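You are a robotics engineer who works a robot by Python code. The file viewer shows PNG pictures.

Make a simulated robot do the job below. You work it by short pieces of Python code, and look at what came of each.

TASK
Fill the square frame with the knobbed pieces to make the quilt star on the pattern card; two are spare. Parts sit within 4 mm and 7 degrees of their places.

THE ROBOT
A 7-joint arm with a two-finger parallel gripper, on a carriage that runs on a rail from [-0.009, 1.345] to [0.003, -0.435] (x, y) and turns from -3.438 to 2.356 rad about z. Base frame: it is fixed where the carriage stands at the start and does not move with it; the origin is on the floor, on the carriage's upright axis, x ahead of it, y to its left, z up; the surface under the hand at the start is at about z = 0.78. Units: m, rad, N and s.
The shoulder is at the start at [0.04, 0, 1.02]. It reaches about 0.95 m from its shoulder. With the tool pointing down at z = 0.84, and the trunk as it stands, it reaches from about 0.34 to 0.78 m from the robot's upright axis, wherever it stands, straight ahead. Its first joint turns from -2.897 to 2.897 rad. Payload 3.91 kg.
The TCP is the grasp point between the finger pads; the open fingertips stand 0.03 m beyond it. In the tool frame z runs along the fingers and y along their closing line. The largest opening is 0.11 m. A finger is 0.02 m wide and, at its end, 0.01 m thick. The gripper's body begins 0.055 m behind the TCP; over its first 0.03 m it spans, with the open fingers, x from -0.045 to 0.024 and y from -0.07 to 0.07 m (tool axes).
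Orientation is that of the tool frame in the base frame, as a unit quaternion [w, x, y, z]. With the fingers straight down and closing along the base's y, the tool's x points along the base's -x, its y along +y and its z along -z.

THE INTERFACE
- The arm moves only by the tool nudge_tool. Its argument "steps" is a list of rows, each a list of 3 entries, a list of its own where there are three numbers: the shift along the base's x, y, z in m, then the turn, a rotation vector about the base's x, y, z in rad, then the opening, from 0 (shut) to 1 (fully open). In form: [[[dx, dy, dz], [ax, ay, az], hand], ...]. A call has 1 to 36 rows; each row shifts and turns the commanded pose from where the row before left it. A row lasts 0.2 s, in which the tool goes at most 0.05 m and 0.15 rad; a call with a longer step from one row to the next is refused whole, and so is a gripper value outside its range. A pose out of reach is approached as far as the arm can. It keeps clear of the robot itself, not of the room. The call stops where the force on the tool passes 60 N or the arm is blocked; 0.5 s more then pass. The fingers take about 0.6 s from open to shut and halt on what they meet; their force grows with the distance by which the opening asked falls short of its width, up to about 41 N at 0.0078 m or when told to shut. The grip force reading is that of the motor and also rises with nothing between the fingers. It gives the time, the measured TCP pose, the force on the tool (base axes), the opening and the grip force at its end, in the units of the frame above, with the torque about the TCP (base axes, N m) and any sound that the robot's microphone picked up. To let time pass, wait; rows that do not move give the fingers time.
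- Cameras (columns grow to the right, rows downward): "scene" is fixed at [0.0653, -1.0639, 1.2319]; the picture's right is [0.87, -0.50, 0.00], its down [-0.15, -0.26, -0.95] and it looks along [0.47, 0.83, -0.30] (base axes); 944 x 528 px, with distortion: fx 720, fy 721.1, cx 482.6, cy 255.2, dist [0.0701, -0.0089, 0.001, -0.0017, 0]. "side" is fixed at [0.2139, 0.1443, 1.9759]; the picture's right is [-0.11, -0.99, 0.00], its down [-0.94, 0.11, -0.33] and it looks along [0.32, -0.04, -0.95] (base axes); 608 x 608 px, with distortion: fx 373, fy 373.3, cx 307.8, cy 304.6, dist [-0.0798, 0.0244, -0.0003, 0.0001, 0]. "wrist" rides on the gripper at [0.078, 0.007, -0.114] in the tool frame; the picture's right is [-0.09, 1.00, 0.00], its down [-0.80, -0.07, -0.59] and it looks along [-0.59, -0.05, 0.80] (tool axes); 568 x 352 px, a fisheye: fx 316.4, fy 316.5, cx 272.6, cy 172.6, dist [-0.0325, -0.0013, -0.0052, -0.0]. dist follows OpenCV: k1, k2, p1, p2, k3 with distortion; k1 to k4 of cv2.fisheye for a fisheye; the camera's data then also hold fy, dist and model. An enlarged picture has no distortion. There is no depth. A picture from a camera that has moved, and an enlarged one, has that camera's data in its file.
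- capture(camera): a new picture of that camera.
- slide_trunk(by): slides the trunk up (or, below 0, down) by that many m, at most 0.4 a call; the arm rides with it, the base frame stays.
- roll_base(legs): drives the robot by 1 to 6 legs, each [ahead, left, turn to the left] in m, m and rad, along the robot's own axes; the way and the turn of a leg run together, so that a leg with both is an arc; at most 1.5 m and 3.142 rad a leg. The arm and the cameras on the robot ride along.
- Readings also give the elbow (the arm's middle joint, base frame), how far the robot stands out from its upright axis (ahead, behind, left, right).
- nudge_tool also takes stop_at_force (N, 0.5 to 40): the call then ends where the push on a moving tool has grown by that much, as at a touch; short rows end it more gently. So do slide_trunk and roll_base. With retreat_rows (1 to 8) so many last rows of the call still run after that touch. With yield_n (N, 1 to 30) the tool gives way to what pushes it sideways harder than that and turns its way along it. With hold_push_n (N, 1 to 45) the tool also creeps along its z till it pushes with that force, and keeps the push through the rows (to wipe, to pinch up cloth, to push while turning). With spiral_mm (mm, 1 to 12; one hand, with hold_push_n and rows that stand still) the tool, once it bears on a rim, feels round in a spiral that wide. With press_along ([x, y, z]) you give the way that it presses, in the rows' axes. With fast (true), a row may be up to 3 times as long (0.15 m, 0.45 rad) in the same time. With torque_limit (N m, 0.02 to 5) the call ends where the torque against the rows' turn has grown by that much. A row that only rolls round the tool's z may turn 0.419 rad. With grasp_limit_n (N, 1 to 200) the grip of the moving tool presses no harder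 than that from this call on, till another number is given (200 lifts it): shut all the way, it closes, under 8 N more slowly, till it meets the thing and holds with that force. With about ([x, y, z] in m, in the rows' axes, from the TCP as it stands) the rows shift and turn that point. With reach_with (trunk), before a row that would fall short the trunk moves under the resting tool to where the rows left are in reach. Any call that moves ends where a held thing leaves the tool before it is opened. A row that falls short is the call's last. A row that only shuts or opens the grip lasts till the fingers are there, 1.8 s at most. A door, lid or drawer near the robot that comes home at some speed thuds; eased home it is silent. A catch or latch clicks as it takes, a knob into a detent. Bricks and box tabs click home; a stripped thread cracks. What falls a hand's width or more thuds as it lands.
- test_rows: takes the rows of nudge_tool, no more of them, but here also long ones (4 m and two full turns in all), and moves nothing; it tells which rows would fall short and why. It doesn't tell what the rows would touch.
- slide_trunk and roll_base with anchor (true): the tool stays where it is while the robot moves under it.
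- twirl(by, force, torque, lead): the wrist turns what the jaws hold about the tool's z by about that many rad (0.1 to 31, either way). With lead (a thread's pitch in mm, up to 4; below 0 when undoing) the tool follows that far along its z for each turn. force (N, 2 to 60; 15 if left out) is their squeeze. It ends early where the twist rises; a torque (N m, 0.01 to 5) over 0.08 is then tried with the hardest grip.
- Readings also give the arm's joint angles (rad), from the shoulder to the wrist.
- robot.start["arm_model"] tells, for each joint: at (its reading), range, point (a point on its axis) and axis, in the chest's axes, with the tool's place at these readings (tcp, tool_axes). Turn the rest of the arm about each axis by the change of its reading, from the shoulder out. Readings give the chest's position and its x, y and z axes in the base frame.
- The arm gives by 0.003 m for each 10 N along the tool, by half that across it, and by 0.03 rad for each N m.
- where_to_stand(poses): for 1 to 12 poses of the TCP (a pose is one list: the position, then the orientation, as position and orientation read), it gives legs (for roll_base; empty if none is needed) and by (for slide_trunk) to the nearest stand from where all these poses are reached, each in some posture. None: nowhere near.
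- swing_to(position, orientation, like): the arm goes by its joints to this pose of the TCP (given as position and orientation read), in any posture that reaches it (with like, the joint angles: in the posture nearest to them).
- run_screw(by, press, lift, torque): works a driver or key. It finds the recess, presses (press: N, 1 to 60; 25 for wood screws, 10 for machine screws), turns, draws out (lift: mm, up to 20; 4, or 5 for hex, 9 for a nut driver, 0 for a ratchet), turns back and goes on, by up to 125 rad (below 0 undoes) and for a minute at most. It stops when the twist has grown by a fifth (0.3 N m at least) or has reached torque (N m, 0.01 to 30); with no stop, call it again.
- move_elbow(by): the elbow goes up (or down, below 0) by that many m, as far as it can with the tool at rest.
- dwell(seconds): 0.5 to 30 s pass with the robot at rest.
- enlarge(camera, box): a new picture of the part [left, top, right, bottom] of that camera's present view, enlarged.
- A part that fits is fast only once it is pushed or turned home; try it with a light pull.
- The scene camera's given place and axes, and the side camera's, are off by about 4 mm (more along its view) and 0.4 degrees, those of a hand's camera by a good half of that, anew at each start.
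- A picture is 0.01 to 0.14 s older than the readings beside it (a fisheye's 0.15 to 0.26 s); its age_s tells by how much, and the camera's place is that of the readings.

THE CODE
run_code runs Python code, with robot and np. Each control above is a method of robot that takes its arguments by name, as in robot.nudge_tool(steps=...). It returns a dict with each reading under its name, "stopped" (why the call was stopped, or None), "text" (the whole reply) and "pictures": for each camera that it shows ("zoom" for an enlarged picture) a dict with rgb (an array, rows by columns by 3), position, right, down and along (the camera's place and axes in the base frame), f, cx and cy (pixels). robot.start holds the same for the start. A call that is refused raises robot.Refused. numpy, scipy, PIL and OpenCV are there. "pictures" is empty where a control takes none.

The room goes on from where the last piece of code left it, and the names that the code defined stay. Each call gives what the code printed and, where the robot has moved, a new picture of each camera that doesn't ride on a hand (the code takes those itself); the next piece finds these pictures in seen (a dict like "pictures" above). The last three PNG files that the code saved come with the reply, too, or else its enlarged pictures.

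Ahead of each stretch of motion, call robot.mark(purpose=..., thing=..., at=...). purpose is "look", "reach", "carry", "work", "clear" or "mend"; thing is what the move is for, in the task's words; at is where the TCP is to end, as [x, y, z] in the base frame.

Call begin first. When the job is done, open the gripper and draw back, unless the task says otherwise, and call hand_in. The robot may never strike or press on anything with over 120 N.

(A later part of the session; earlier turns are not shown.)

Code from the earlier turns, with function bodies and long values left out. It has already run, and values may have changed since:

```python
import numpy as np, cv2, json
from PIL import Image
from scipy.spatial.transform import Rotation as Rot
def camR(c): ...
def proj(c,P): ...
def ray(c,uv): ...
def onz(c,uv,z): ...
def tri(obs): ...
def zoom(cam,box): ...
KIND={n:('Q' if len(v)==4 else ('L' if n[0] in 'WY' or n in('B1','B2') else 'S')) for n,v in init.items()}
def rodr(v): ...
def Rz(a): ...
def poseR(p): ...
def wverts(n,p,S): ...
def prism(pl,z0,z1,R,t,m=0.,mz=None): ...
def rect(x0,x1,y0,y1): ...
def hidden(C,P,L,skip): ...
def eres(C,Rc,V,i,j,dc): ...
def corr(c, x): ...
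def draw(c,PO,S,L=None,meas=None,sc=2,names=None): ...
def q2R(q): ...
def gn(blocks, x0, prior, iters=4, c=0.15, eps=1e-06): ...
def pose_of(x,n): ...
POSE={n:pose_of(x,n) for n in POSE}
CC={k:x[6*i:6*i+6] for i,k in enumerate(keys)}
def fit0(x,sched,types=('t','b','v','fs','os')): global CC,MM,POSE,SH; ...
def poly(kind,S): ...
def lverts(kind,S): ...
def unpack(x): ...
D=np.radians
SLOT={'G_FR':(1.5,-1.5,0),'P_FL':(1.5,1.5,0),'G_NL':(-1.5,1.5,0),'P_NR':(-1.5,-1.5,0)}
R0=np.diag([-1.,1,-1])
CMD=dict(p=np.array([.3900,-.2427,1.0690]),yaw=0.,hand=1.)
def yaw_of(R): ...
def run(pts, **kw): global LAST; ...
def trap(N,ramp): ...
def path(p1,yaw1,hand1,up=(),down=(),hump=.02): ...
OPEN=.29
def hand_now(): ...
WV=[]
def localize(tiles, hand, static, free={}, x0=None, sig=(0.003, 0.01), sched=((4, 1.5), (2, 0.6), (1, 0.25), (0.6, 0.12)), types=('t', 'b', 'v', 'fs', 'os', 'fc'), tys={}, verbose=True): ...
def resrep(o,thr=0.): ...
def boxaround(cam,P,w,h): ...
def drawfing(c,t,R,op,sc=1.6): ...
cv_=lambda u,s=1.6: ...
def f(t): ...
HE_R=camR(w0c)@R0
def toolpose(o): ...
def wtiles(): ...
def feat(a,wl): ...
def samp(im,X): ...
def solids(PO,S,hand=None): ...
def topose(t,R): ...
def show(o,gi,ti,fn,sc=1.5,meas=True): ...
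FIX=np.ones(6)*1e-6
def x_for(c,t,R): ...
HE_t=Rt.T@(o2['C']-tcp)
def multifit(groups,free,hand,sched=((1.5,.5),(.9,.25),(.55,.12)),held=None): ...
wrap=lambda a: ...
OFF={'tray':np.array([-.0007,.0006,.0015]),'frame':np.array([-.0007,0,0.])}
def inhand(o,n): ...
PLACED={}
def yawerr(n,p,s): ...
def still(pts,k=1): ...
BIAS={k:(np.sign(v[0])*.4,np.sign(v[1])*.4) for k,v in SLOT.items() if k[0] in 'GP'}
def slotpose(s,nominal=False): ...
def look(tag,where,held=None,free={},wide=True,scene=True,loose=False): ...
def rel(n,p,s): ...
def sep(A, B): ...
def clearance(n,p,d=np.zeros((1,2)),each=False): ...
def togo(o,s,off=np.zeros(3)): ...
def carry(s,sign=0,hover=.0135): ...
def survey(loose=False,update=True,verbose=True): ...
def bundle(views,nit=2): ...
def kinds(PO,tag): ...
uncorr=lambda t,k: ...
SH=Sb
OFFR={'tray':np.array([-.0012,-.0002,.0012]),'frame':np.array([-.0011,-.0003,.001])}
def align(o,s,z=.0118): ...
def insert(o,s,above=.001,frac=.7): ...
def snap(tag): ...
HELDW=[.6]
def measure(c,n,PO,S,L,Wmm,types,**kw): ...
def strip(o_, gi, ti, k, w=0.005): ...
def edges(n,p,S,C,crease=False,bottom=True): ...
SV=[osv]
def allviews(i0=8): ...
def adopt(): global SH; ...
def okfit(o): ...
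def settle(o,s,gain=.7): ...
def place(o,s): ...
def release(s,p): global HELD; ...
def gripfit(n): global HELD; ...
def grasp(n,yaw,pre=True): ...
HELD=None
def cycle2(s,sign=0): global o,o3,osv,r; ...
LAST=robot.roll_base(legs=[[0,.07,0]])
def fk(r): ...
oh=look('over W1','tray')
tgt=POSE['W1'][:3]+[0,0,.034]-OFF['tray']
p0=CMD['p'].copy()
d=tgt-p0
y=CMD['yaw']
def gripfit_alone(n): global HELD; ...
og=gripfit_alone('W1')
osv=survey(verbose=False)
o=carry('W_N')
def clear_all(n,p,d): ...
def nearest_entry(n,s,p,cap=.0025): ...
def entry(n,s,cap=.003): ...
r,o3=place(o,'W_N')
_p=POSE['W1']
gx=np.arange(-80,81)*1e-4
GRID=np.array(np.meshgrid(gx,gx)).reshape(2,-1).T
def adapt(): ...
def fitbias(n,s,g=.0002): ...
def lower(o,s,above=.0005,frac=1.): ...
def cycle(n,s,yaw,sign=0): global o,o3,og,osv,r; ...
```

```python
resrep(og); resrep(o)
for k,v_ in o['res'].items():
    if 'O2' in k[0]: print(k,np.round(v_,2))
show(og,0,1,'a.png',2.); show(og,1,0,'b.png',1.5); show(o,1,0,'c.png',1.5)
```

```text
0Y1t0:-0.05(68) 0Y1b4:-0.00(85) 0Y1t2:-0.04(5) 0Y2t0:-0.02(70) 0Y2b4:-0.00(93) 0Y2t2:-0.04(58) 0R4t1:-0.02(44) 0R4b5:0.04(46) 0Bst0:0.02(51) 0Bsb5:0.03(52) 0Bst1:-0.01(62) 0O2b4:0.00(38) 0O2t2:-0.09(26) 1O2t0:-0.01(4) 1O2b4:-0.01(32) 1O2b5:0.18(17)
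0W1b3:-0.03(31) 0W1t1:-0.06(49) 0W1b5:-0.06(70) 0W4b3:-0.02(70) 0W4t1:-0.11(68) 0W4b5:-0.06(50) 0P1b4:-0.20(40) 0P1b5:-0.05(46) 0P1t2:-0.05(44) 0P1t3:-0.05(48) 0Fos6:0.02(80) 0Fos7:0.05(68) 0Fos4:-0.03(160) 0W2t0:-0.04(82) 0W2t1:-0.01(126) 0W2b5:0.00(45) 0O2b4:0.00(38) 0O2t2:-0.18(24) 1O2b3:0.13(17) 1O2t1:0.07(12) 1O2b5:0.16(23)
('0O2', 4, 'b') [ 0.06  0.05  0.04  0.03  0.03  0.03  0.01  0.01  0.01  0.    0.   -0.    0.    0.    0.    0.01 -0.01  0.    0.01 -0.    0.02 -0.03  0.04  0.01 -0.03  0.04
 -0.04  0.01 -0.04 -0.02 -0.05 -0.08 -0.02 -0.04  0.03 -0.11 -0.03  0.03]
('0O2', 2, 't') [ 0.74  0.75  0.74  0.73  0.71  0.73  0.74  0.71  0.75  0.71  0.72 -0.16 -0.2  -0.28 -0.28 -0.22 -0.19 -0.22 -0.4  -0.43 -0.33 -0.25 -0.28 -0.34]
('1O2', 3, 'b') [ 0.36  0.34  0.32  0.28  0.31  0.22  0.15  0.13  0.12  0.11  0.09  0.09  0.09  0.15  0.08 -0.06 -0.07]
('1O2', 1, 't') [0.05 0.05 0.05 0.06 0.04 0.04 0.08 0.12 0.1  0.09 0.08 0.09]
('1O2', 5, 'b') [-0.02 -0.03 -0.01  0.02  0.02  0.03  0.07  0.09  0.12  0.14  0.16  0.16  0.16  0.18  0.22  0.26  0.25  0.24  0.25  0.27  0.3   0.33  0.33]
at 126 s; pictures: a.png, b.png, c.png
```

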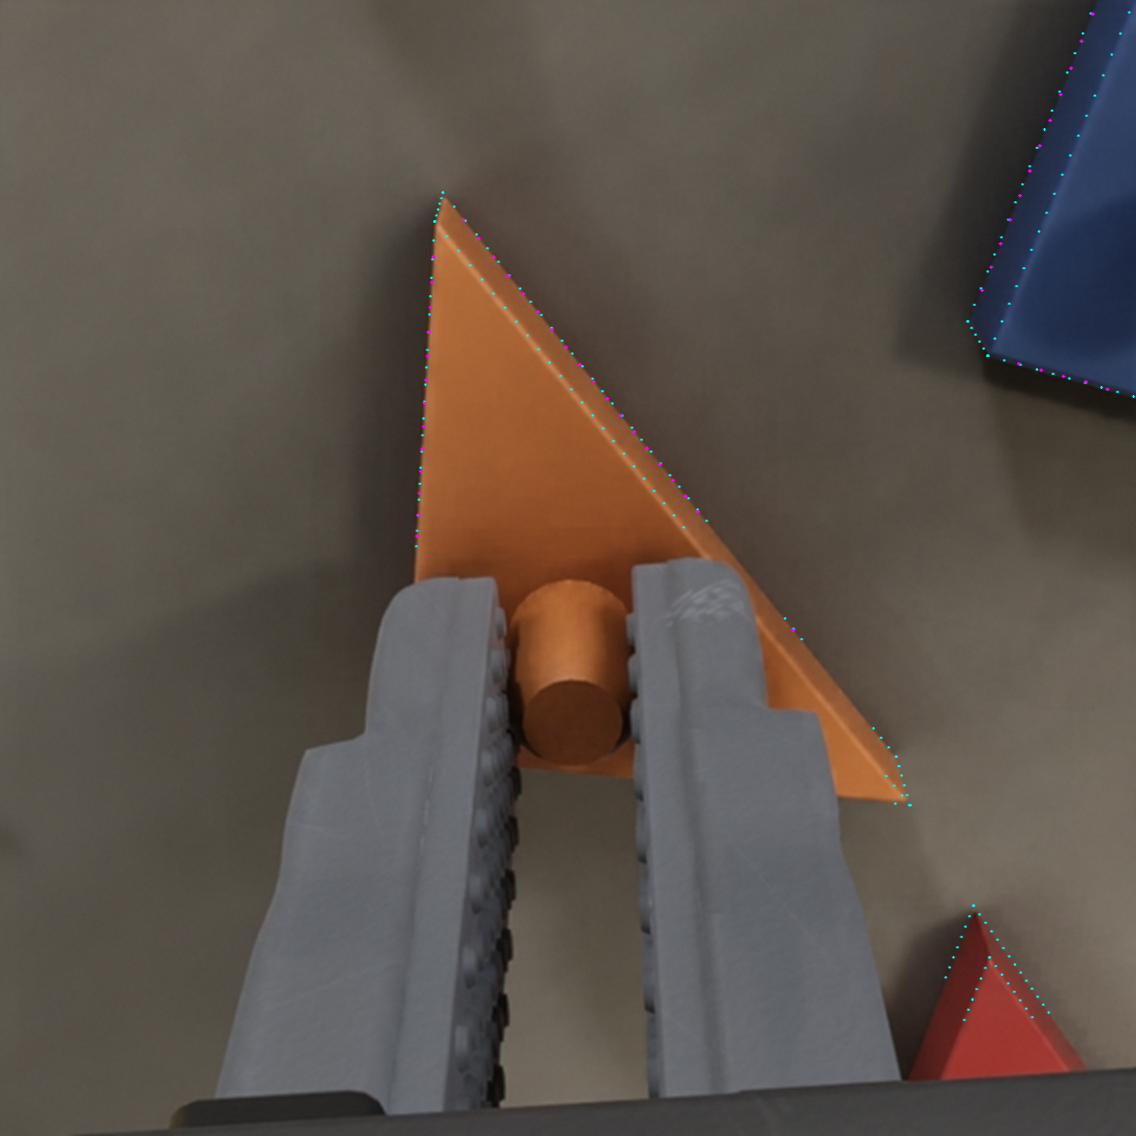

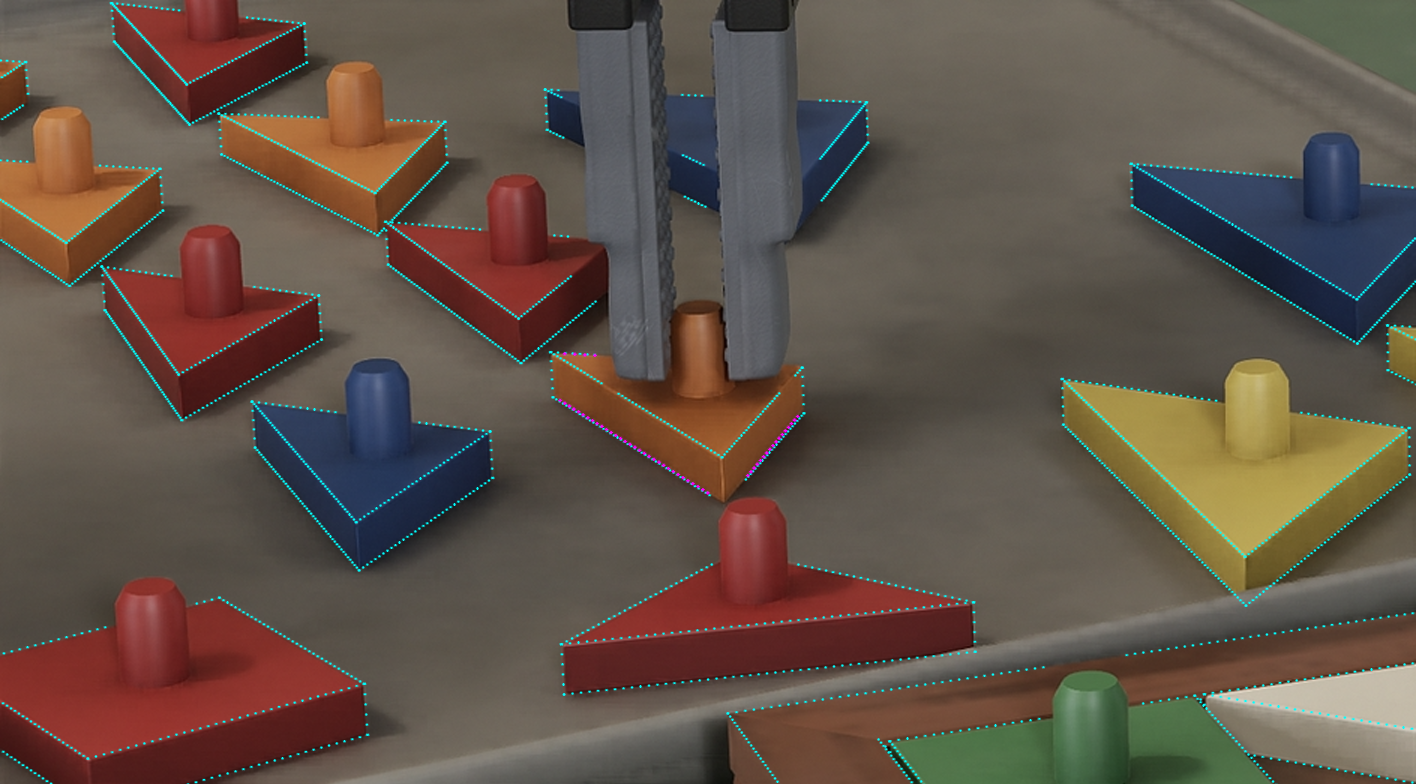

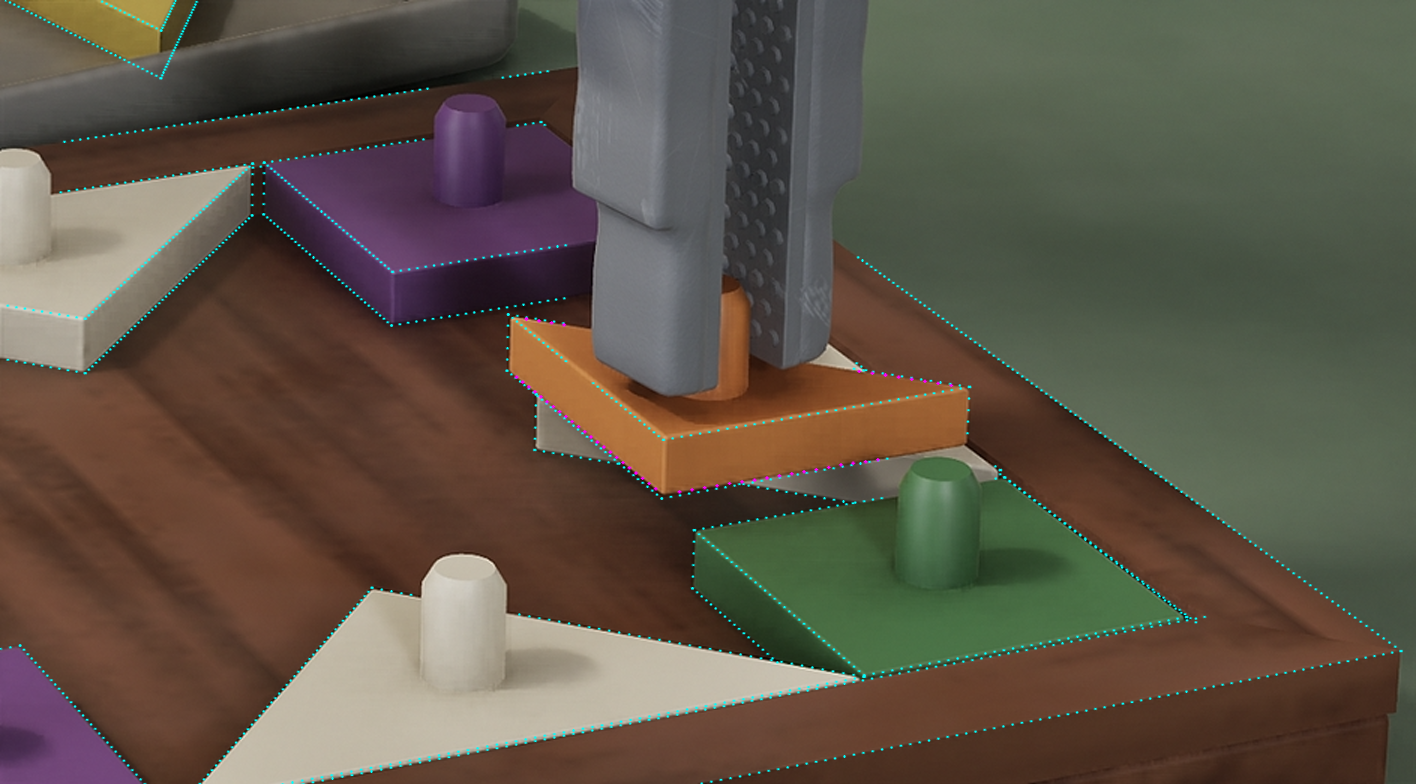

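```python
def look(tag,where,held=None,free={},wide=True,scene=True,loose=False):
    v=snap(tag); tf,Rf=fk(LAST); t0=(np.array(LAST['position'])+tf)/2; t=t0+OFFR[where]; R=Rot.from_matrix([Rf,Rf,v['hand'][1]]).mean().as_matrix()
    tiles=[corr(c,x_for(c,t,R)) for c in v['tiles']]; hand=(t,R,LAST['opening']); fr=dict(free); HELDW[0]=2.5 if loose else .45
    if held: fr[held[0]]=(topose(t+R@held[1],R@held[2]),np.array([.001,.001,.0005,.03,.04,.04] if loose else [.00012,.00006,.00012,.002,.002,.002]))
    gs=[dict(tiles=tiles,x=np.zeros(6),sig=[.0012]*3+[.002]*3,objs=list(POSE),wrist=True)]
    if fr and scene:
        v['scene']=zoom('scene',boxaround('scene',t-[0,0,.035],157,88)); gs.append(dict(tiles=[corr(v['scene'],CC['scene'])],x=np.zeros(6),sig=FIX,objs=list(fr),w=1.3))
    o=multifit(gs,fr,hand,(((2.2,1.),) if wide else ())+((1.5,.5),(.9,.25),(.55,.12)),held[0] if held else None); v['loc']=o
    t2,R2=toolpose(o); o['t'],o['Rt']=t2,R2; v['read']=LAST
    print(f' [{tag}] tcp-cmd',np.round((t2-CMD['p'])*1000,2),'rot',np.round(Rot.from_matrix(R2@(Rz(CMD['yaw'])@R0).T).as_rotvec()*1000,1),'tcp-read',np.round((t2-t0)*1000,1),np.round(o['x'][3:]*1000,1),'n',o['n'],o['med'],o['inl'])
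    if held:
        a,b=inhand(o,held[0]); print('   slip mm',np.round((a-held[1])*1000,2),'mrad',np.round(Rot.from_matrix(b@held[2].T).as_rotvec()*1000,1),'sd',np.round(o['hsd'][:4]*1000,2))
    return o
def okfit(o):
    n=HELD[0]; rr=np.concatenate([v for k,v in o['res'].items() if k[0].endswith(n)])
    return o['inl']>.68 and o['hsd'][:3].max()<.0003 and np.mean(abs(rr)<.3)>.75
WV[-1]['bad']=True
o=look('hover O_F','frame',HELD); togo(o,'O_F',entry('O2','O_F')[0]); resrep(o,.08)
r,o3=place(o,'O_F'); resrep(o3,.2); show(o3,0,1,'a.png',1.,False)
```

```text
[hover O_F] tcp-cmd [-6.54  2.08  1.21] rot [2.8 0.3 5.1] tcp-read [-1.1  0.2  1.5] [-0.6 -0.7  0.2] n 1188 0.084 0.78
   slip mm [ 0.02  0.05 -0.09] mrad [-0.1 -0.2 -0.2] sd [0.07 0.07 0.08 1.7 ]
   to go [ -0.15   0.49 -14.55] deg -0.3 tilt [-1.8 -2.4] gaps {'G2': 2.53, 'W2': 3.37}
0W4t1:-0.13(68) 0P1b4:-0.20(40) 0O2t2:-0.42(17) 1O2b3:0.31(17) 1O2b5:0.13(23)
Traceback (most recent call last):
  File "code43", line 20, in <module>
    r,o3=place(o,'O_F'); resrep(o3,.2); show(o3,0,1,'a.png',1.,False)
         ~~~~~^^^^^^^^^
  File "code36", line 8, in place
    n=HELD[0]; assert okfit(o),'fit'
                      ~~~~~^^^
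AssertionError: fit
at 126 s; pictures: 393_zoom.png, 394_zoom.png, 395_zoom.png
```

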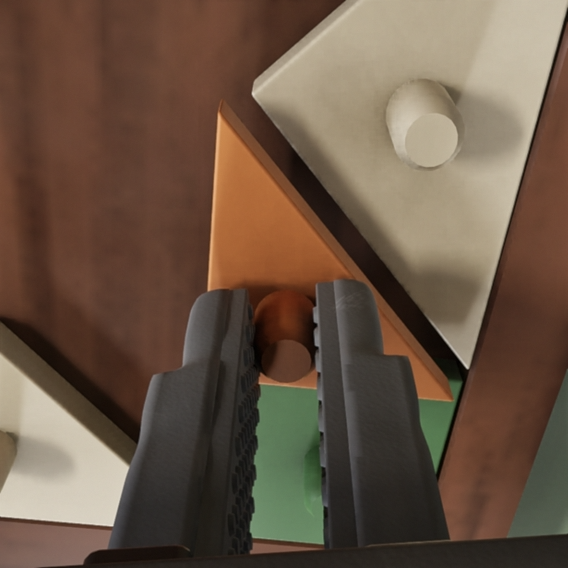

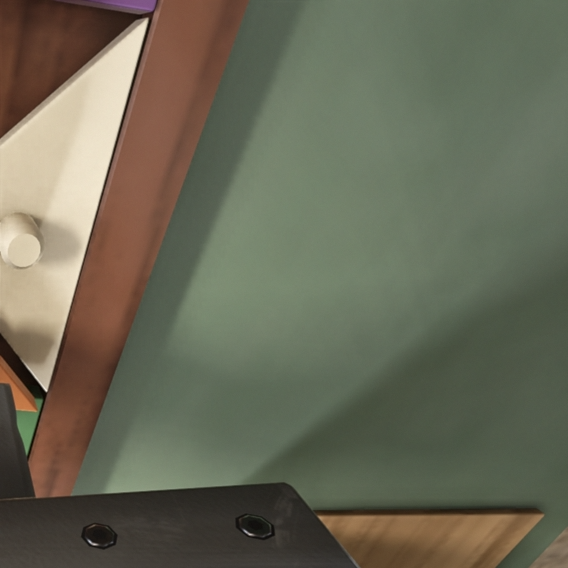

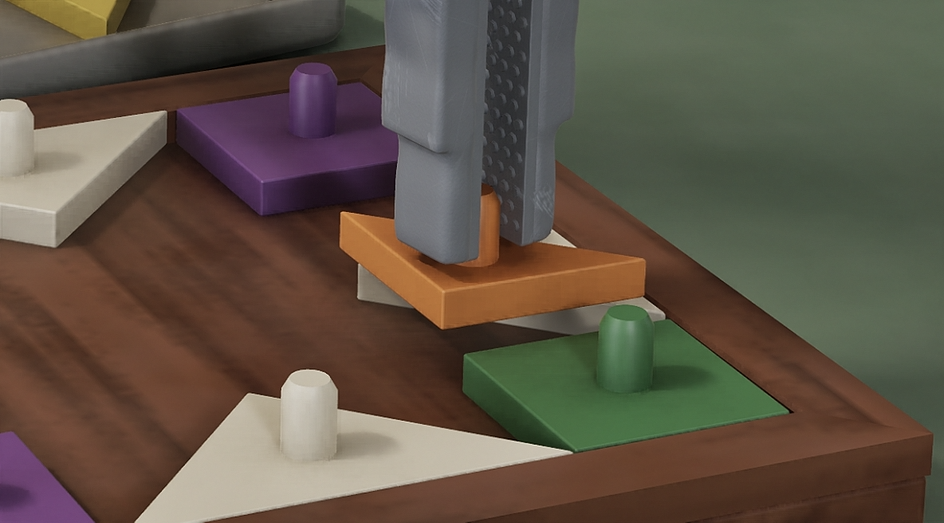

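```python
A_=og['groups'][0]['tiles'][1]['rgb']; B_=o['groups'][0]['tiles'][1]['rgb']
for row in (130,200,270): print(row,A_[row,203:225,0],B_[row,203:225,0],sep='\n')
gs=[dict(o['groups'][0],x=o['x'],tiles=o['groups'][0]['tiles'][:3]),o['groups'][1]]
h0=gs[0]['tiles'][0]; R=camR(h0).T@HE_R; t=h0['position']-R@HE_t
ol=multifit(gs,{'O2':(topose(t+R@HELD[1],R@HELD[2]),np.array([.0005,.0005,.0005,.02,.02,.02]))},(t,R,.011),((.9,.25),(.55,.12),(.55,.12)),'O2')
togo(ol,'O_F',entry('O2','O_F')[0]); resrep(ol,.05); a,b=inhand(ol,'O2'); print((a-HELD[1])*1000,Rot.from_matrix(b@HELD[2].T).as_rotvec()*1000)
Image.fromarray(np.concatenate([cv2.resize(I[80:300,180:320],None,fx=4,fy=4,interpolation=cv2.INTER_CUBIC) for I in (A_,B_)],1)).save('a.png')
```

```text
130
[ 60  59  60  59  58  57  55  55  56  55  55  58  63 103 158 176 181 183 183 181 181 181]
[101 100 100 100  99  99  98  98  98  98  99  98  97 136 208 232 226 210 203 204 202 203]
200
[ 55  55  56  52  54  54  55  56  66 114 163 176 178 178 174 171 170 168 167 166 165 165]
[ 93  91  88  88  89  86  87  86  87 143 217 229 213 199 193 192 190 186 184 183 183 181]
270
[ 53  54  53  55  65 107 150 158 157 154 151 149 146 145 144 144 142 143 140 140 140 139]
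[ 80  79  81  80  83 139 213 223 208 194 189 187 184 183 180 174 170 166 165 163 161 161]
   to go [ -0.23   0.42 -14.75] deg -0.19 tilt [-13.2   9.7] gaps {'G2': 2.5, 'W2': 3.36}
0W1t1:-0.08(15) 0W4b3:-0.08(35) 0W4t1:-0.06(39) 0W4b5:-0.07(33) 0P1b4:-0.21(24) 0P1b5:-0.05(20) 0P1t2:-0.06(22) 0P1t3:-0.06(24) 0O2t2:0.42(13) 1O2b3:0.06(17)
[ 0.0904  0.1741 -0.33  ] [ 12.382  -12.3166   1.6241]
at 126 s; pictures: a.png
```

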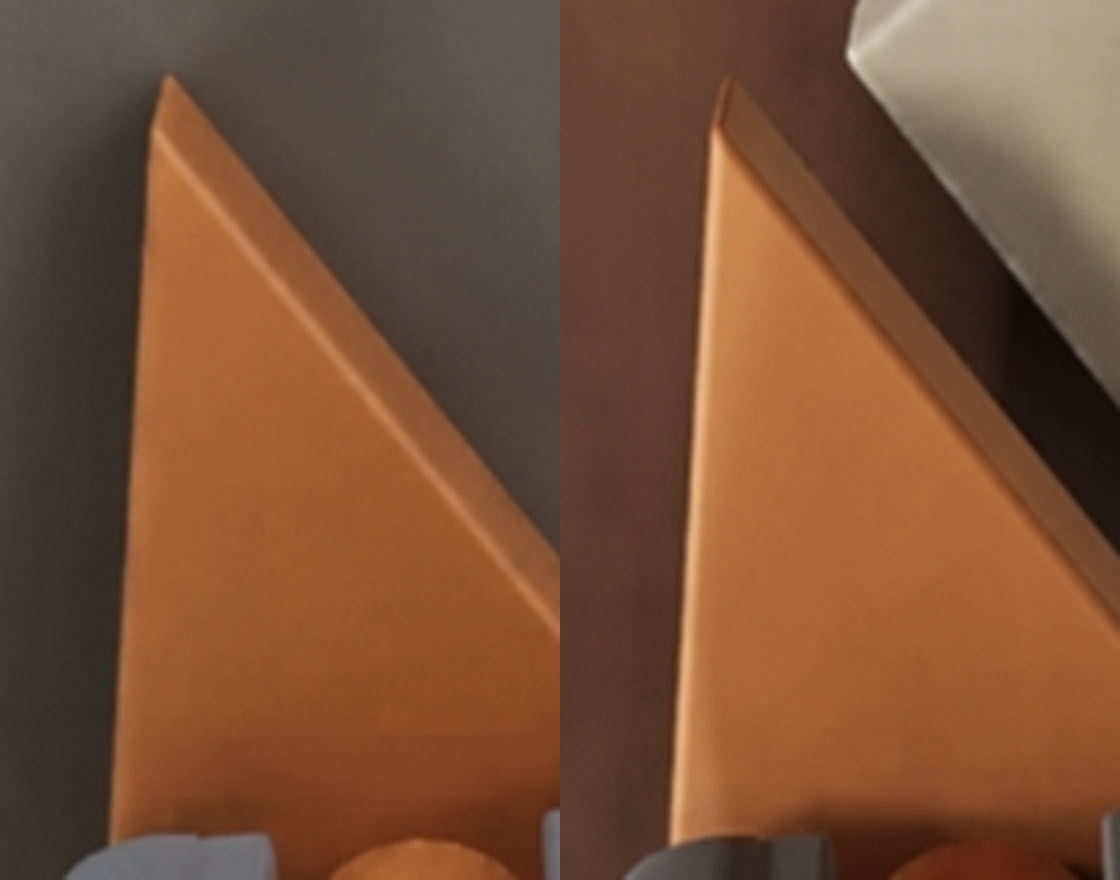

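```python
def okfit(o):
    n=HELD[0]; rr=np.concatenate([v for k,v in o['res'].items() if k[0].endswith(n)])
    return o['inl']>.65 and o['hsd'][:3].max()<.0003 and np.mean(abs(rr)<.5)>.75 and len(rr)>40
HELD=('O2',)+inhand(ol,'O2')
r,o3=place(ol,'O_F'); resrep(o3,.2); show(o3,0,1,'a.png',1.,False)
```

```text
t=127.8 rows=10 read-cmd mm [-5.   1.9 -0.5] rot mrad [4.2 1.5 4.3] F [-0.1, 0.1, 0.7] open 0.0111 19.0 stopped: None
 [down O_F] tcp-cmd [-6.71  2.46  0.81] rot [3.8 0.1 4.9] tcp-read [-1.7  0.5  1.6] [-0.6 -0.9  0.1] n 867 0.068 0.78
   slip mm [0.   0.01 0.01] mrad [-0.1  0.2  0.3] sd [0.1  0.09 0.1  1.95]
   to go [ 0.29 -0.52 -0.12] deg -0.16 tilt [-13.2   9.4] gaps {'F': 0.95, 'G2': 1.11, 'W2': 0.77}
0P1b4:-0.22(35)
at 128 s; pictures: scene, side, a.png
```

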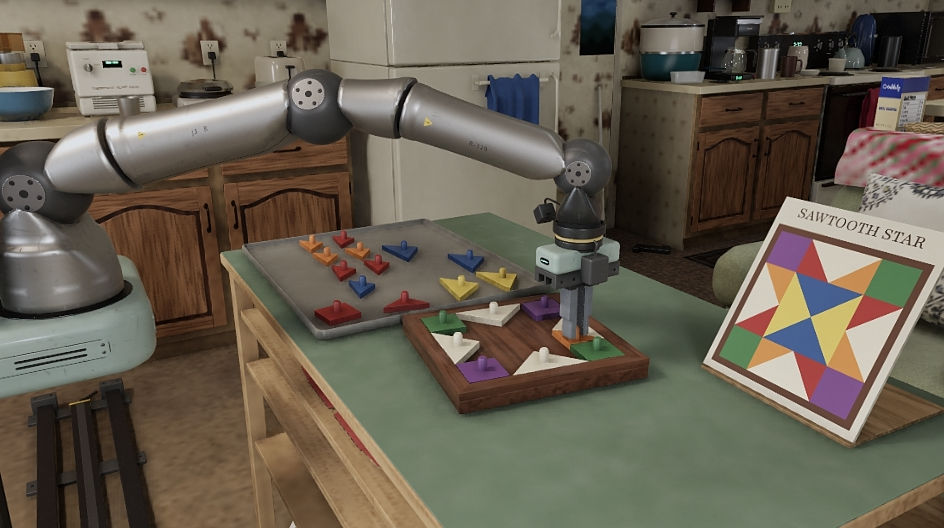

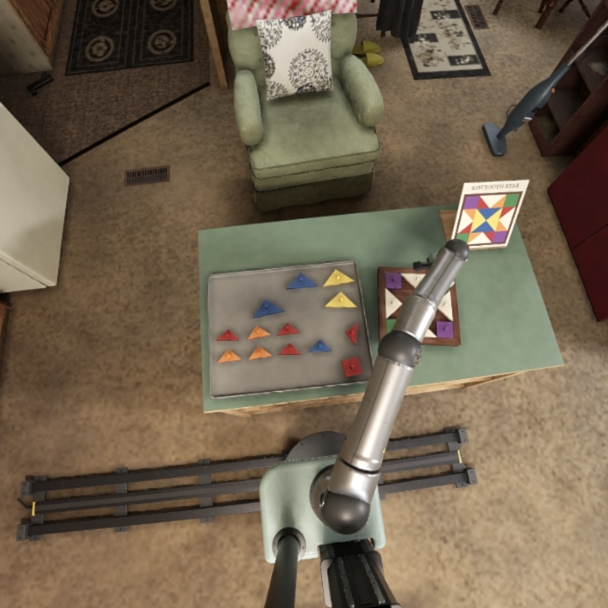

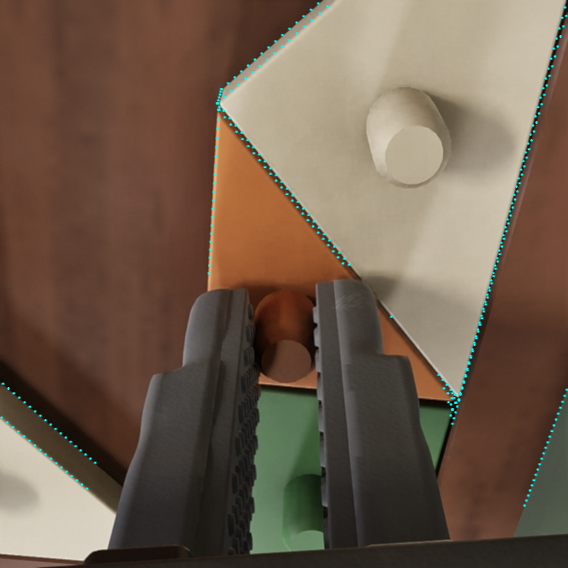

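```python
def gripfit(n):
    global HELD
    p=POSE.pop(n)
    try: o=look('grip '+n,'tray')
    except ValueError: o=None
    finally: POSE[n]=p
    if o is None or o['n']<120: WV.pop(); return gripfit_alone(n)
    v=WV[-1]; ay=o['Rt'][:,1]; p=p.copy(); p[:3]+=ay*(ay@(o['t']-p[:3])); p[2]=POSE[n][2]
    v['scene']=zoom('scene',boxaround('scene',o['t']-[0,0,.035],157,88))
    gs=[dict(o['groups'][0],x=o['x'],objs=list(POSE)),dict(tiles=[corr(v['scene'],CC['scene'])],x=np.zeros(6),sig=FIX,objs=[n],w=1.)]
    h0=o['groups'][0]['tiles'][0]; R=camR(h0).T@HE_R
    o=multifit(gs,{n:(p,np.array([.0007,.0007,.0002,.03,.007,.007]))},(h0['position']-R@HE_t,R,LAST['opening']),((1.1,.4),(.8,.25),(.55,.12))); v['loc']=o
    HELD=(n,)+inhand(o,n); print('   moved',np.round((o['PO'][n]-POSE[n])*1000,1),'in tool',np.round(HELD[1]*1000,2),o['med'],o['inl']); assert abs(HELD[1][1])<.0004; return o
o6=release('O_F',settle(o3,'O_F',.85))
cycle('R3','R_F',D(-72),+1)
```

```text
t=128.4 rows=1 read-cmd mm [-5.   1.9 -0.5] rot mrad [ 5.7  0.1 -4.2] F [0.1, 0.5, 0.0] open 0.0321 0.1 stopped: None
 [let go O_F] tcp-cmd [-6.79  2.43  0.74] rot [ 4.2  0.  -3.6] tcp-read [-1.7  0.7  1.4] [-0.5 -0.1  1.3] n 792 0.07 0.78
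   PLACED O2 O_F off nominal XYZ mm, deg, tilt mrad [ 0.31  0.09  0.04  0.09  0.1  -0.03]
t=131.7 rows=15 read-cmd mm [-5.3  3.4 -2.1] rot mrad [ 0.7  4.4 -3.2] F [-0.1, 0.1, 0.7] open 0.0321 0.1 stopped: None
t=133.3 rows=1 read-cmd mm [-3.9  4.  -1.5] rot mrad [ 0.7  4.4 -3.2] F [-0.2, 0.7, 0.2] open 0.0114 18.5 stopped: None
 [grip R3] tcp-cmd [-6.28  3.12  0.19] rot [ 2.1  4.9 -1.8] tcp-read [-1.8 -0.5  1.9] [-0.3  0.4 -0.2] n 493 0.126 0.83
   moved [ 0.7  0.1 -0.  -1.1  1.3  0.6] in tool [-0.94  0.22 33.21] 0.117 0.84

 survey n 2312 0.029 0.98 frame moved [ 0.06 -0.01 -0.07]
   aim R_F [0.58 0.36] {'F': 0.94, 'P2': 0.26, 'W2': 0.21, 'O2': 1.96}
   entry [-7.  -1.7  0. ] clear 3.0 yaw -21.0
t=136.6 rows=16 read-cmd mm [-6.2  3.  -1.8] rot mrad [-5.9  1.1 -2.7] F [-0.8, -1.1, -0.6] open 0.0114 19.0 stopped: None
 [hover R_F] tcp-cmd [-7.39  2.06  0.07] rot [-3.5  1.8 -1.9] tcp-read [-1.2 -0.2  2. ] [0.9 0.4 0.9] n 1278 0.068 0.76
   slip mm [ 0.02 -0.01 -0.03] mrad [ 0.2 -0.1 -0.6] sd [0.06 0.06 0.07 1.54]
   to go [  0.89   0.59 -12.86] deg 0.07 tilt [-0.9 -1.6] gaps {'P2': 3.84, 'W2': 2.99, 'O2': 4.46}
0P1b4:0.36(16)
t=138.8 rows=10 read-cmd mm [-4.8  2.9 -1.1] rot mrad [-5.9  1.1 -0.7] F [-1.6, 0.0, 0.5] open 0.0114 19.3 stopped: None
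 [down R_F] tcp-cmd [-6.16  2.48 -0.38] rot [-3.8  3.2 -1.8] tcp-read [-1.6 -0.2  1.4] [ 1.3  1.5 -0.8] n 1090 0.087 0.77
   slip mm [ 0.01 -0.02 -0.01] mrad [ 0.5  0.  -0.6] sd [0.07 0.06 0.09 1.72]
   to go [-0.98 -0.33 -0.06] deg 0.03 tilt [-1.6  0.1] gaps {'F': 0.02, 'P2': -0.19, 'W2': -0.12, 'O2': 2.93}
0P2t3:-0.31(6) 0R3t1:-0.42(18)
at 139 s; pictures: scene, side, a.png
```

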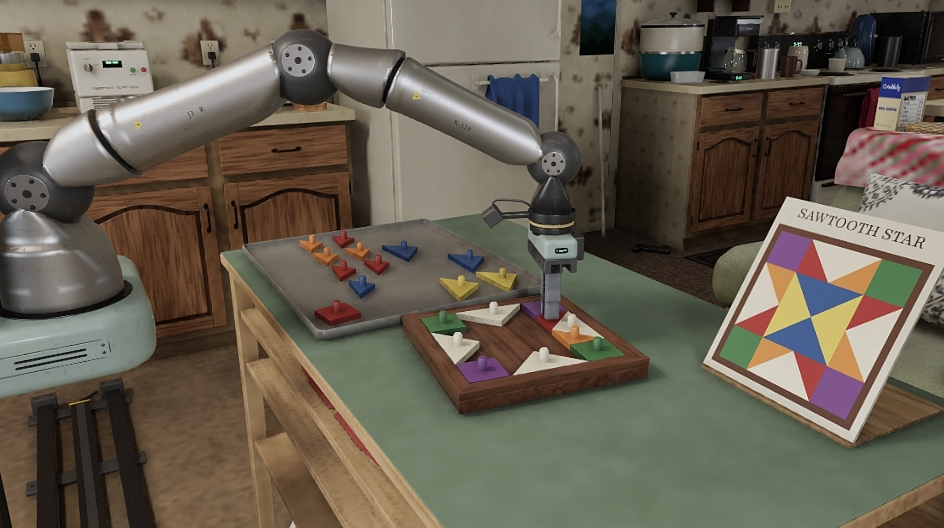

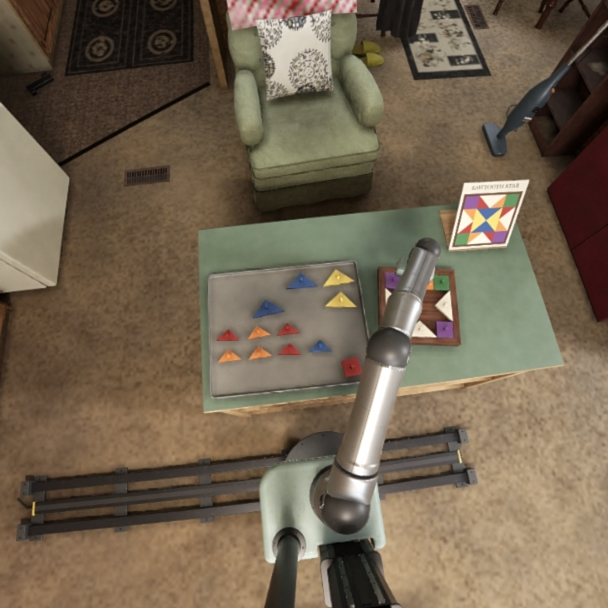

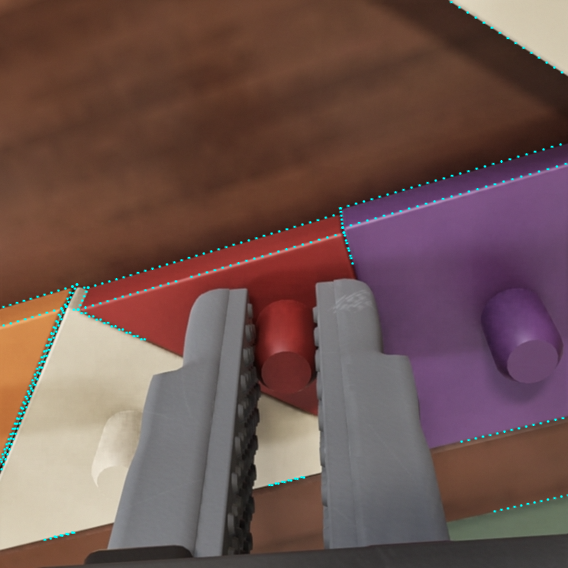

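```python
def settle(o,s,gain=.85):
    n=HELD[0]; p=o['PO'][n].copy(); d=slotpose(s)[:3]-p[:3]; assert d[2]>-.003 and np.linalg.norm(d[:2])<.003
    out=Rz(POSE['F'][3]+D({'F':0,'L':90,'N':180,'R':-90}[s[-1]]))[:,0]; offn=np.linalg.norm((slotpose(s,True)-p)[:2])
    lat=d@out>.0009 or offn>.0021
    if d[2]<-.0013 or lat:
        m=np.r_[d[:2]*gain*(lat or d@out>0),min(0,d[2]+.0003)]; run([(CMD['p']+m,CMD['yaw'],0.)],stop_at_force=5); p[:3]+=m
    return p
o6=release('R_F',settle(o3,'R_F'))
cycle('R2','R_R',D(-48),+1)
o6=release('R_R',settle(o3,'R_R'))
cycle('O1','O_R',D(-50),+1)
```

```text
t=139.5 rows=1 read-cmd mm [-4.6  3.1 -1.1] rot mrad [-5.9  1.1 -0.7] F [0.1, 0.9, -0.2] open 0.0323 0.1 stopped: None
 [let go R_F] tcp-cmd [-5.83  2.75 -0.41] rot [-4.8  3.2 -1.7] tcp-read [-1.4 -0.1  1.4] [ 0.3  1.4 -0.7] n 1026 0.109 0.79
   PLACED R3 R_F off nominal XYZ mm, deg, tilt mrad [ 1.35  0.47  0.05 -0.12  0.01 -1.71]
t=143.4 rows=18 read-cmd mm [-4.5  1.8 -1.7] rot mrad [-0.2  4.5 -0.9] F [1.2, 0.5, -0.3] open 0.0323 0.0 stopped: None
t=144.9 rows=1 read-cmd mm [-4.1  2.1 -1.7] rot mrad [-0.2  4.5 -0.9] F [-0.4, -0.2, 1.0] open 0.011 19.8 stopped: None
 [grip R2] tcp-cmd [-5.69  1.75 -0.41] rot [ 2.4  2.9 -0.2] tcp-read [-1.6 -0.2  1.4] [ 0.7 -0.5  0.8] n 632 0.104 0.82
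   moved [ 0.1 -0.3 -0.1  1.2  0.3  0. ] in tool [ 0.74 -0.11 33.8 ] 0.101 0.85

 survey n 2389 0.028 0.98 frame moved [ 0.06 -0.01 -0.06]
   aim R_R [ 0.03 -1.04] {'F': 0.49, 'G2': 0.21, 'W4': 0.23, 'O2': 1.84}
   entry [-1.7  7.1  0. ] clear 3.0 yaw -12.2
t=149.2 rows=21 read-cmd mm [-2.4  1.1  0.3] rot mrad [-1.6  4.2  2.7] F [-0.8, -1.1, -0.7] open 0.011 19.8 stopped: None
 [hover R_R] tcp-cmd [-4.91  1.79  0.95] rot [-1.7  5.2 -5.7] tcp-read [-1.5  0.7  1.5] [-0.8  0.8 -8.2] n 1220 0.092 0.72
   slip mm [-0.04  0.02 -0.19] mrad [ 0.6  0.2 -0.4] sd [0.08 0.06 0.08 1.68]
   to go [ -1.23   0.52 -14.93] deg 0.31 tilt [-2.3  2. ] gaps {'G2': 1.96, 'W4': 3.52, 'O2': 2.66}

t=151.4 rows=10 read-cmd mm [-4.5  2.7  0.3] rot mrad [-1.6  4.2  0.1] F [0.0, -0.3, -0.3] open 0.011 19.7 stopped: None
 [down R_R] tcp-cmd [-5.27  1.85  0.85] rot [-1.8  4.4 -0.1] tcp-read [-1.2 -0.3  1.3] [ 0.3  0.6 -0.9] n 938 0.079 0.69
   slip mm [ 0.03 -0.    0.03] mrad [-0.2  0.1  0.2] sd [0.11 0.06 0.1  1.8 ]
   to go [ 0.41 -0.26 -0.36] deg -0.13 tilt [-2.2  1.2] gaps {'F': 0.69, 'G2': 0.58, 'W4': -0.06, 'O2': 1.74}
0W4t2:0.35(36) 0Fos5:0.36(89)
t=152.0 rows=1 read-cmd mm [-4.5  2.7  0.3] rot mrad [-1.6  4.2  0.1] F [0.1, 0.4, 0.3] open 0.0324 0.1 stopped: None
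 [let go R_R] tcp-cmd [-5.22  1.92  0.92] rot [-2.6  4.5  0.1] tcp-read [-0.9  0.2  1.3] [ 0.5  0.2 -0.1] n 851 0.084 0.69
   PLACED R2 R_R off nominal XYZ mm, deg, tilt mrad [-0.36 -0.82 -0.09  0.04  0.58  0.01]
t=156.7 rows=21 read-cmd mm [-4.1  2.3  0.8] rot mrad [-1.9  5.3 -5.4] F [0.0, -0.6, -0.2] open 0.0324 0.1 stopped: None
t=158.1 rows=1 read-cmd mm [-4.1  2.2  0.7] rot mrad [-1.9  5.3 -5.4] F [-0.3, 1.0, -0.4] open 0.0111 19.4 stopped: None
 [grip O1] tcp-cmd [-5.52  1.77  1.53] rot [-1.5  5.2 -3.8] tcp-read [-1.4 -0.1  1.5] [0.9 0.5 1.3] n 384 0.066 0.79
   moved [-0.3 -0.3 -0.  -0.6 -0.6  0.2] in tool [-0.26 -0.02 34.95] 0.058 0.82

 survey n 2426 0.029 0.97 frame moved [ 0.06 -0.01 -0.06]
   aim O_R [-0.42 -0.98] {'F': 0.55, 'P1': 1.14, 'W4': 1.31, 'R2': 1.56}
   entry [2.6 4.  0. ] clear 3.0 yaw 68.8
t=163.0 rows=24 read-cmd mm [-4.9  2.8 -1.2] rot mrad [-3.8 -5.  -7. ] F [-0.2, 0.3, -0.3] open 0.0111 18.5 stopped: None
 [hover O_R] tcp-cmd [-6.93  2.75 -0.13] rot [-2.5 -4.7 -6.2] tcp-read [-1.7  0.4  1.6] [-0.2  0.2  0.2] n 955 0.062 0.81
   slip mm [0.02 0.03 0.12] mrad [ 0.1 -0.3 -0.1] sd [0.08 0.07 0.08 1.79]
   to go [  1.58  -0.82 -12.19] deg 0.35 tilt [ 2.5 -1.7] gaps {'P1': 1.39, 'W4': 4.4, 'R2': 4.46}
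0G2t1:-0.39(48) 0O2t1:-0.35(24)
t=165.2 rows=10 read-cmd mm [-5.8  2.1 -1.5] rot mrad [-2.2 -3.9  1.5] F [0.2, 0.0, -0.4] open 0.0111 18.7 stopped: None
 [down O_R] tcp-cmd [-7.03  2.34  0.55] rot [-2.6 -4.6 -0.8] tcp-read [-0.9  0.8  2.1] [-1.3 -0.5 -0.1] n 747 0.066 0.79
   slip mm [0. 0. 0.] mrad [-0.  0.  0.] sd [0.12 0.07 0.12 2.03]
   to go [ 0.02  0.23 -1.17] deg -0.14 tilt [ 2.5 -1.6] gaps {'F': 0.3, 'P1': 1.13, 'W4': 1.12, 'R2': 1.65}
0G2t1:-0.45(44)
at 165 s; pictures: scene, side, a.png
```

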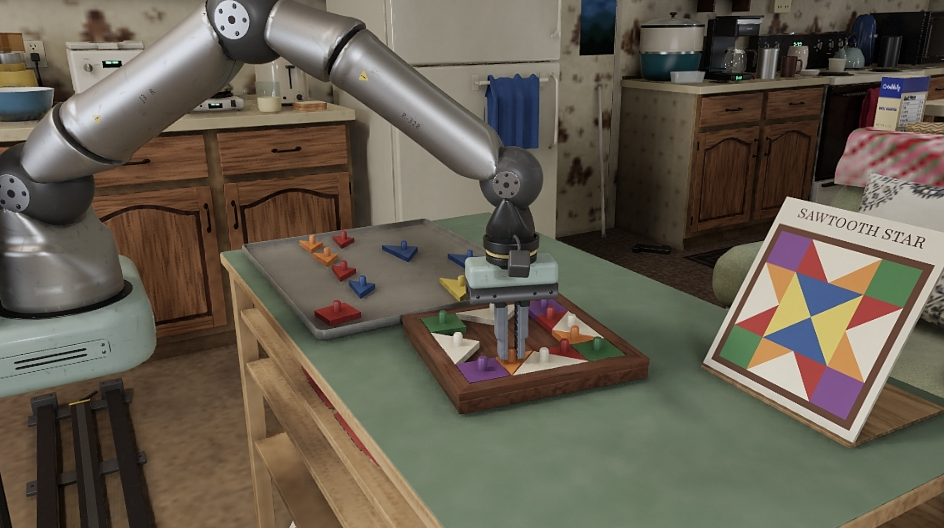

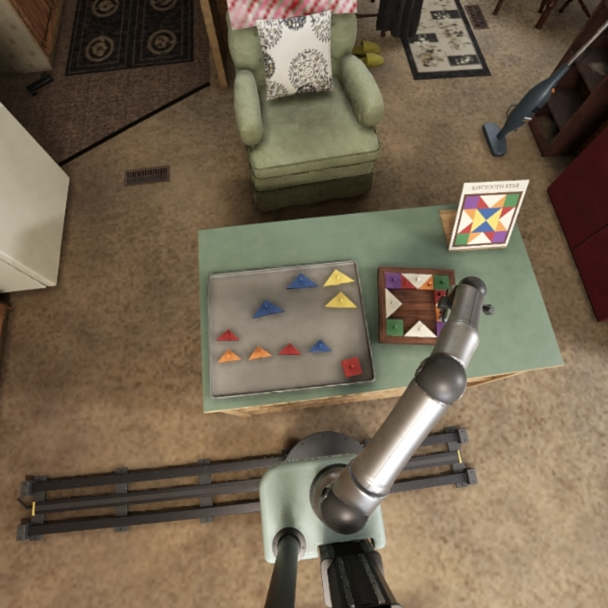

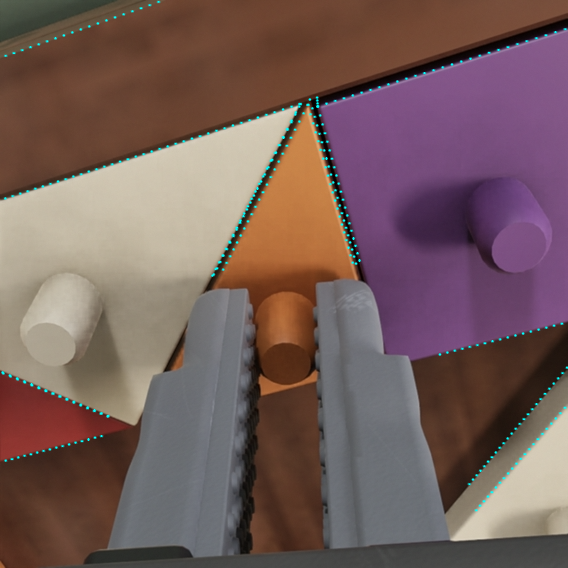

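```python
OFFR['frame']=np.array([-.0014,.0002,.0015]); OFFR['tray']=np.array([-.0016,-.0002,.0014])
o6=release('O_R',settle(o3,'O_R'))
cycle('R4','R_N',D(55),-1)
o6=release('R_N',settle(o3,'R_N'))
cycle('O4','O_N',D(10),+1)
```

```text
t=165.8 rows=1 read-cmd mm [-5.8  2.1 -1.5] rot mrad [-2.2 -3.9  1.5] F [-0.5, -0.2, 0.7] open 0.0321 0.1 stopped: None
 [let go O_R] tcp-cmd [-7.08  2.36  0.55] rot [-2.6 -4.8 -1.1] tcp-read [-1.   0.8  2.1] [-1.4 -0.7 -0.4] n 669 0.08 0.82
   PLACED O1 O_R off nominal XYZ mm, deg, tilt mrad [-0.41 -1.28  0.02  0.15  0.07 -0.38]
t=169.9 rows=19 read-cmd mm [-6.1  3.4 -2.5] rot mrad [-1.7 -5.4  0.5] F [0.1, 0.3, 0.7] open 0.0321 0.1 stopped: None
t=171.2 rows=1 read-cmd mm [-6.   3.5 -2.2] rot mrad [-1.7 -5.4  0.5] F [0.3, 0.0, -0.1] open 0.0112 16.8 stopped: None
 [grip R4] tcp-cmd [-7.12  2.65 -0.32] rot [-1.8 -5.4  0.5] tcp-read [-1.2  0.   1.9] [-0.  -0.2 -1. ] n 149 0.05 0.97
   moved [-0.3  0.4  0.1  3.6  0.5 -1.6] in tool [-0.06 -0.01 33.1 ] 0.046 0.95

 survey n 2479 0.029 0.97 frame moved [ 0.06 -0.01 -0.06]
   aim R_N [-0.83 -0.1 ] {'F': 0.7, 'P1': 0.2, 'W1': 0.41, 'O1': 2.06}
   entry [6.9 1.8 0. ] clear 3.0 yaw 7.8
t=175.3 rows=20 read-cmd mm [-4.8  4.5 -2.7] rot mrad [-4.  -0.3  1.5] F [-0.1, 0.1, 0.5] open 0.0111 16.6 stopped: None
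 [hover R_N] tcp-cmd [-6.03  3.1  -0.72] rot [-4.1 -0.1  0.9] tcp-read [-1.3 -0.4  1.7] [ 0.4 -0.4 -0.3] n 957 0.112 0.75
   slip mm [ 0.1   0.04 -0.  ] mrad [-0.2  0.1  0.6] sd [0.09 0.06 0.08 1.67]
   to go [ -0.91  -0.46 -12.59] deg -0.01 tilt [0.3 0.6] gaps {'P1': 3.68, 'W1': 3.19}
0O1t1:-0.83(47)
t=177.5 rows=10 read-cmd mm [-4.8  2.1 -1. ] rot mrad [-4.  -0.3  1.5] F [0.3, -0.6, -0.5] open 0.0111 17.1 stopped: None
 [down R_N] tcp-cmd [-6.55  2.17  0.84] rot [-3.9  0.6  1. ] tcp-read [-1.3  0.8  1.8] [ 1.1  0.4 -0.5] n 725 0.104 0.74
   slip mm [ 0.02  0.01 -0.04] mrad [-0.   0.3  0.1] sd [0.11 0.06 0.1  1.8 ]
   to go [ 0.37  0.87 -2.11] deg -0.01 tilt [0.5 1.6] gaps {'F': 0.46, 'P1': -0.72, 'W1': 0.89, 'O1': 1.26}
0B1t0:0.28(11) 0P1t3:-0.69(48)
t=178.1 rows=1 read-cmd mm [-5.7  1.8 -0.9] rot mrad [-3.9 -2.3  1.5] F [-0.8, 0.1, -0.5] open 0.0111 17.5 stopped: None
t=178.7 rows=1 read-cmd mm [-5.8  1.8 -0.9] rot mrad [-3.9 -2.3  1.5] F [-0.1, 0.2, 0.3] open 0.0319 0.0 stopped: None
 [let go R_N] tcp-cmd [-6.54  2.16  0.72] rot [-4.3 -0.5  1. ] tcp-read [-1.3  0.6  1.6] [ 0.2  1.1 -0.6] n 704 0.109 0.76
   PLACED R4 R_N off nominal XYZ mm, deg, tilt mrad [-1.03 -1.14 -0.    0.    0.06 -0.15]
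t=183.0 rows=20 read-cmd mm [-6.4  3.3 -1.1] rot mrad [-3.8 -2.3 -6.3] F [0.0, -0.1, -0.1] open 0.0319 0.0 stopped: None
t=184.3 rows=1 read-cmd mm [-6.3  3.3 -1.1] rot mrad [-3.8 -2.3 -6.3] F [-0.9, -0.1, -0.2] open 0.0113 17.4 stopped: None
 [grip O4] tcp-cmd [-5.98  2.63 -0.43] rot [-2.9 -2.  -4.6] tcp-read [-0.3  0.3  1.2] [ 0.8 -0.7  0.3] n 215 0.096 0.91
   moved [ 0.1 -0.1  0.  -2.3 -3.7  0.4] in tool [ 0.51  0.02 33.47] 0.072 0.89

 survey n 2530 0.028 0.97 frame moved [ 0.06 -0.01 -0.06]
    P1 P_NR [-0.8  -0.28  0.    0.03] change [-0.16 -0.73  4.9 ]
   aim O_N [-0.98  0.43] {'F': 0.55, 'G1': 0.89, 'W1': 0.76, 'R4': 2.49}
   entry [ 5. -3.  0.] clear 3.0 yaw 41.7
t=188.6 rows=21 read-cmd mm [-5.5  2.7  0.3] rot mrad [-7.   1.6 -2.9] F [-0.3, -0.9, -0.2] open 0.0112 17.3 stopped: None
 [hover O_N] tcp-cmd [-6.82  3.18  1.54] rot [-6.2  3.  -3.3] tcp-read [-1.7  0.4  1.2] [-0.1  1.8 -1.5] n 1310 0.085 0.79
   slip mm [-0.03 -0.    0.04] mrad [-0.2 -0.3  0.6] sd [0.06 0.06 0.07 1.37]
   to go [  0.62  -0.49 -14.88] deg 0.23 tilt [-8.2  4.6] gaps {'G1': 2.63, 'W1': 2.6, 'R4': 4.33}
0G2t3:-0.27(14) 0Rst1:0.30(25) 0O2t1:-0.43(46)
t=190.8 rows=10 read-cmd mm [-5.4  0.9  0.2] rot mrad [-7.   1.6 -3.8] F [-0.4, 0.6, 0.4] open 0.0112 17.4 stopped: None
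 [down O_N] tcp-cmd [-6.56  1.54  1.26] rot [-5.4  2.5 -4.3] tcp-read [-1.2  0.7  1.6] [ 0.1  0.7 -1. ] n 1055 0.102 0.77
   slip mm [0.   0.02 0.02] mrad [-0.1 -0.1  0.7] sd [0.08 0.06 0.1  1.7 ]
   to go [-0.44  1.7  -0.21] deg 0.27 tilt [-7.3  4.1] gaps {'F': 1.29, 'G1': 2.39, 'W1': -0.14, 'R4': 1.6}
0W1t0:0.26(79) 0P1t0:-0.85(23)
at 191 s; pictures: scene, side, a.png
```

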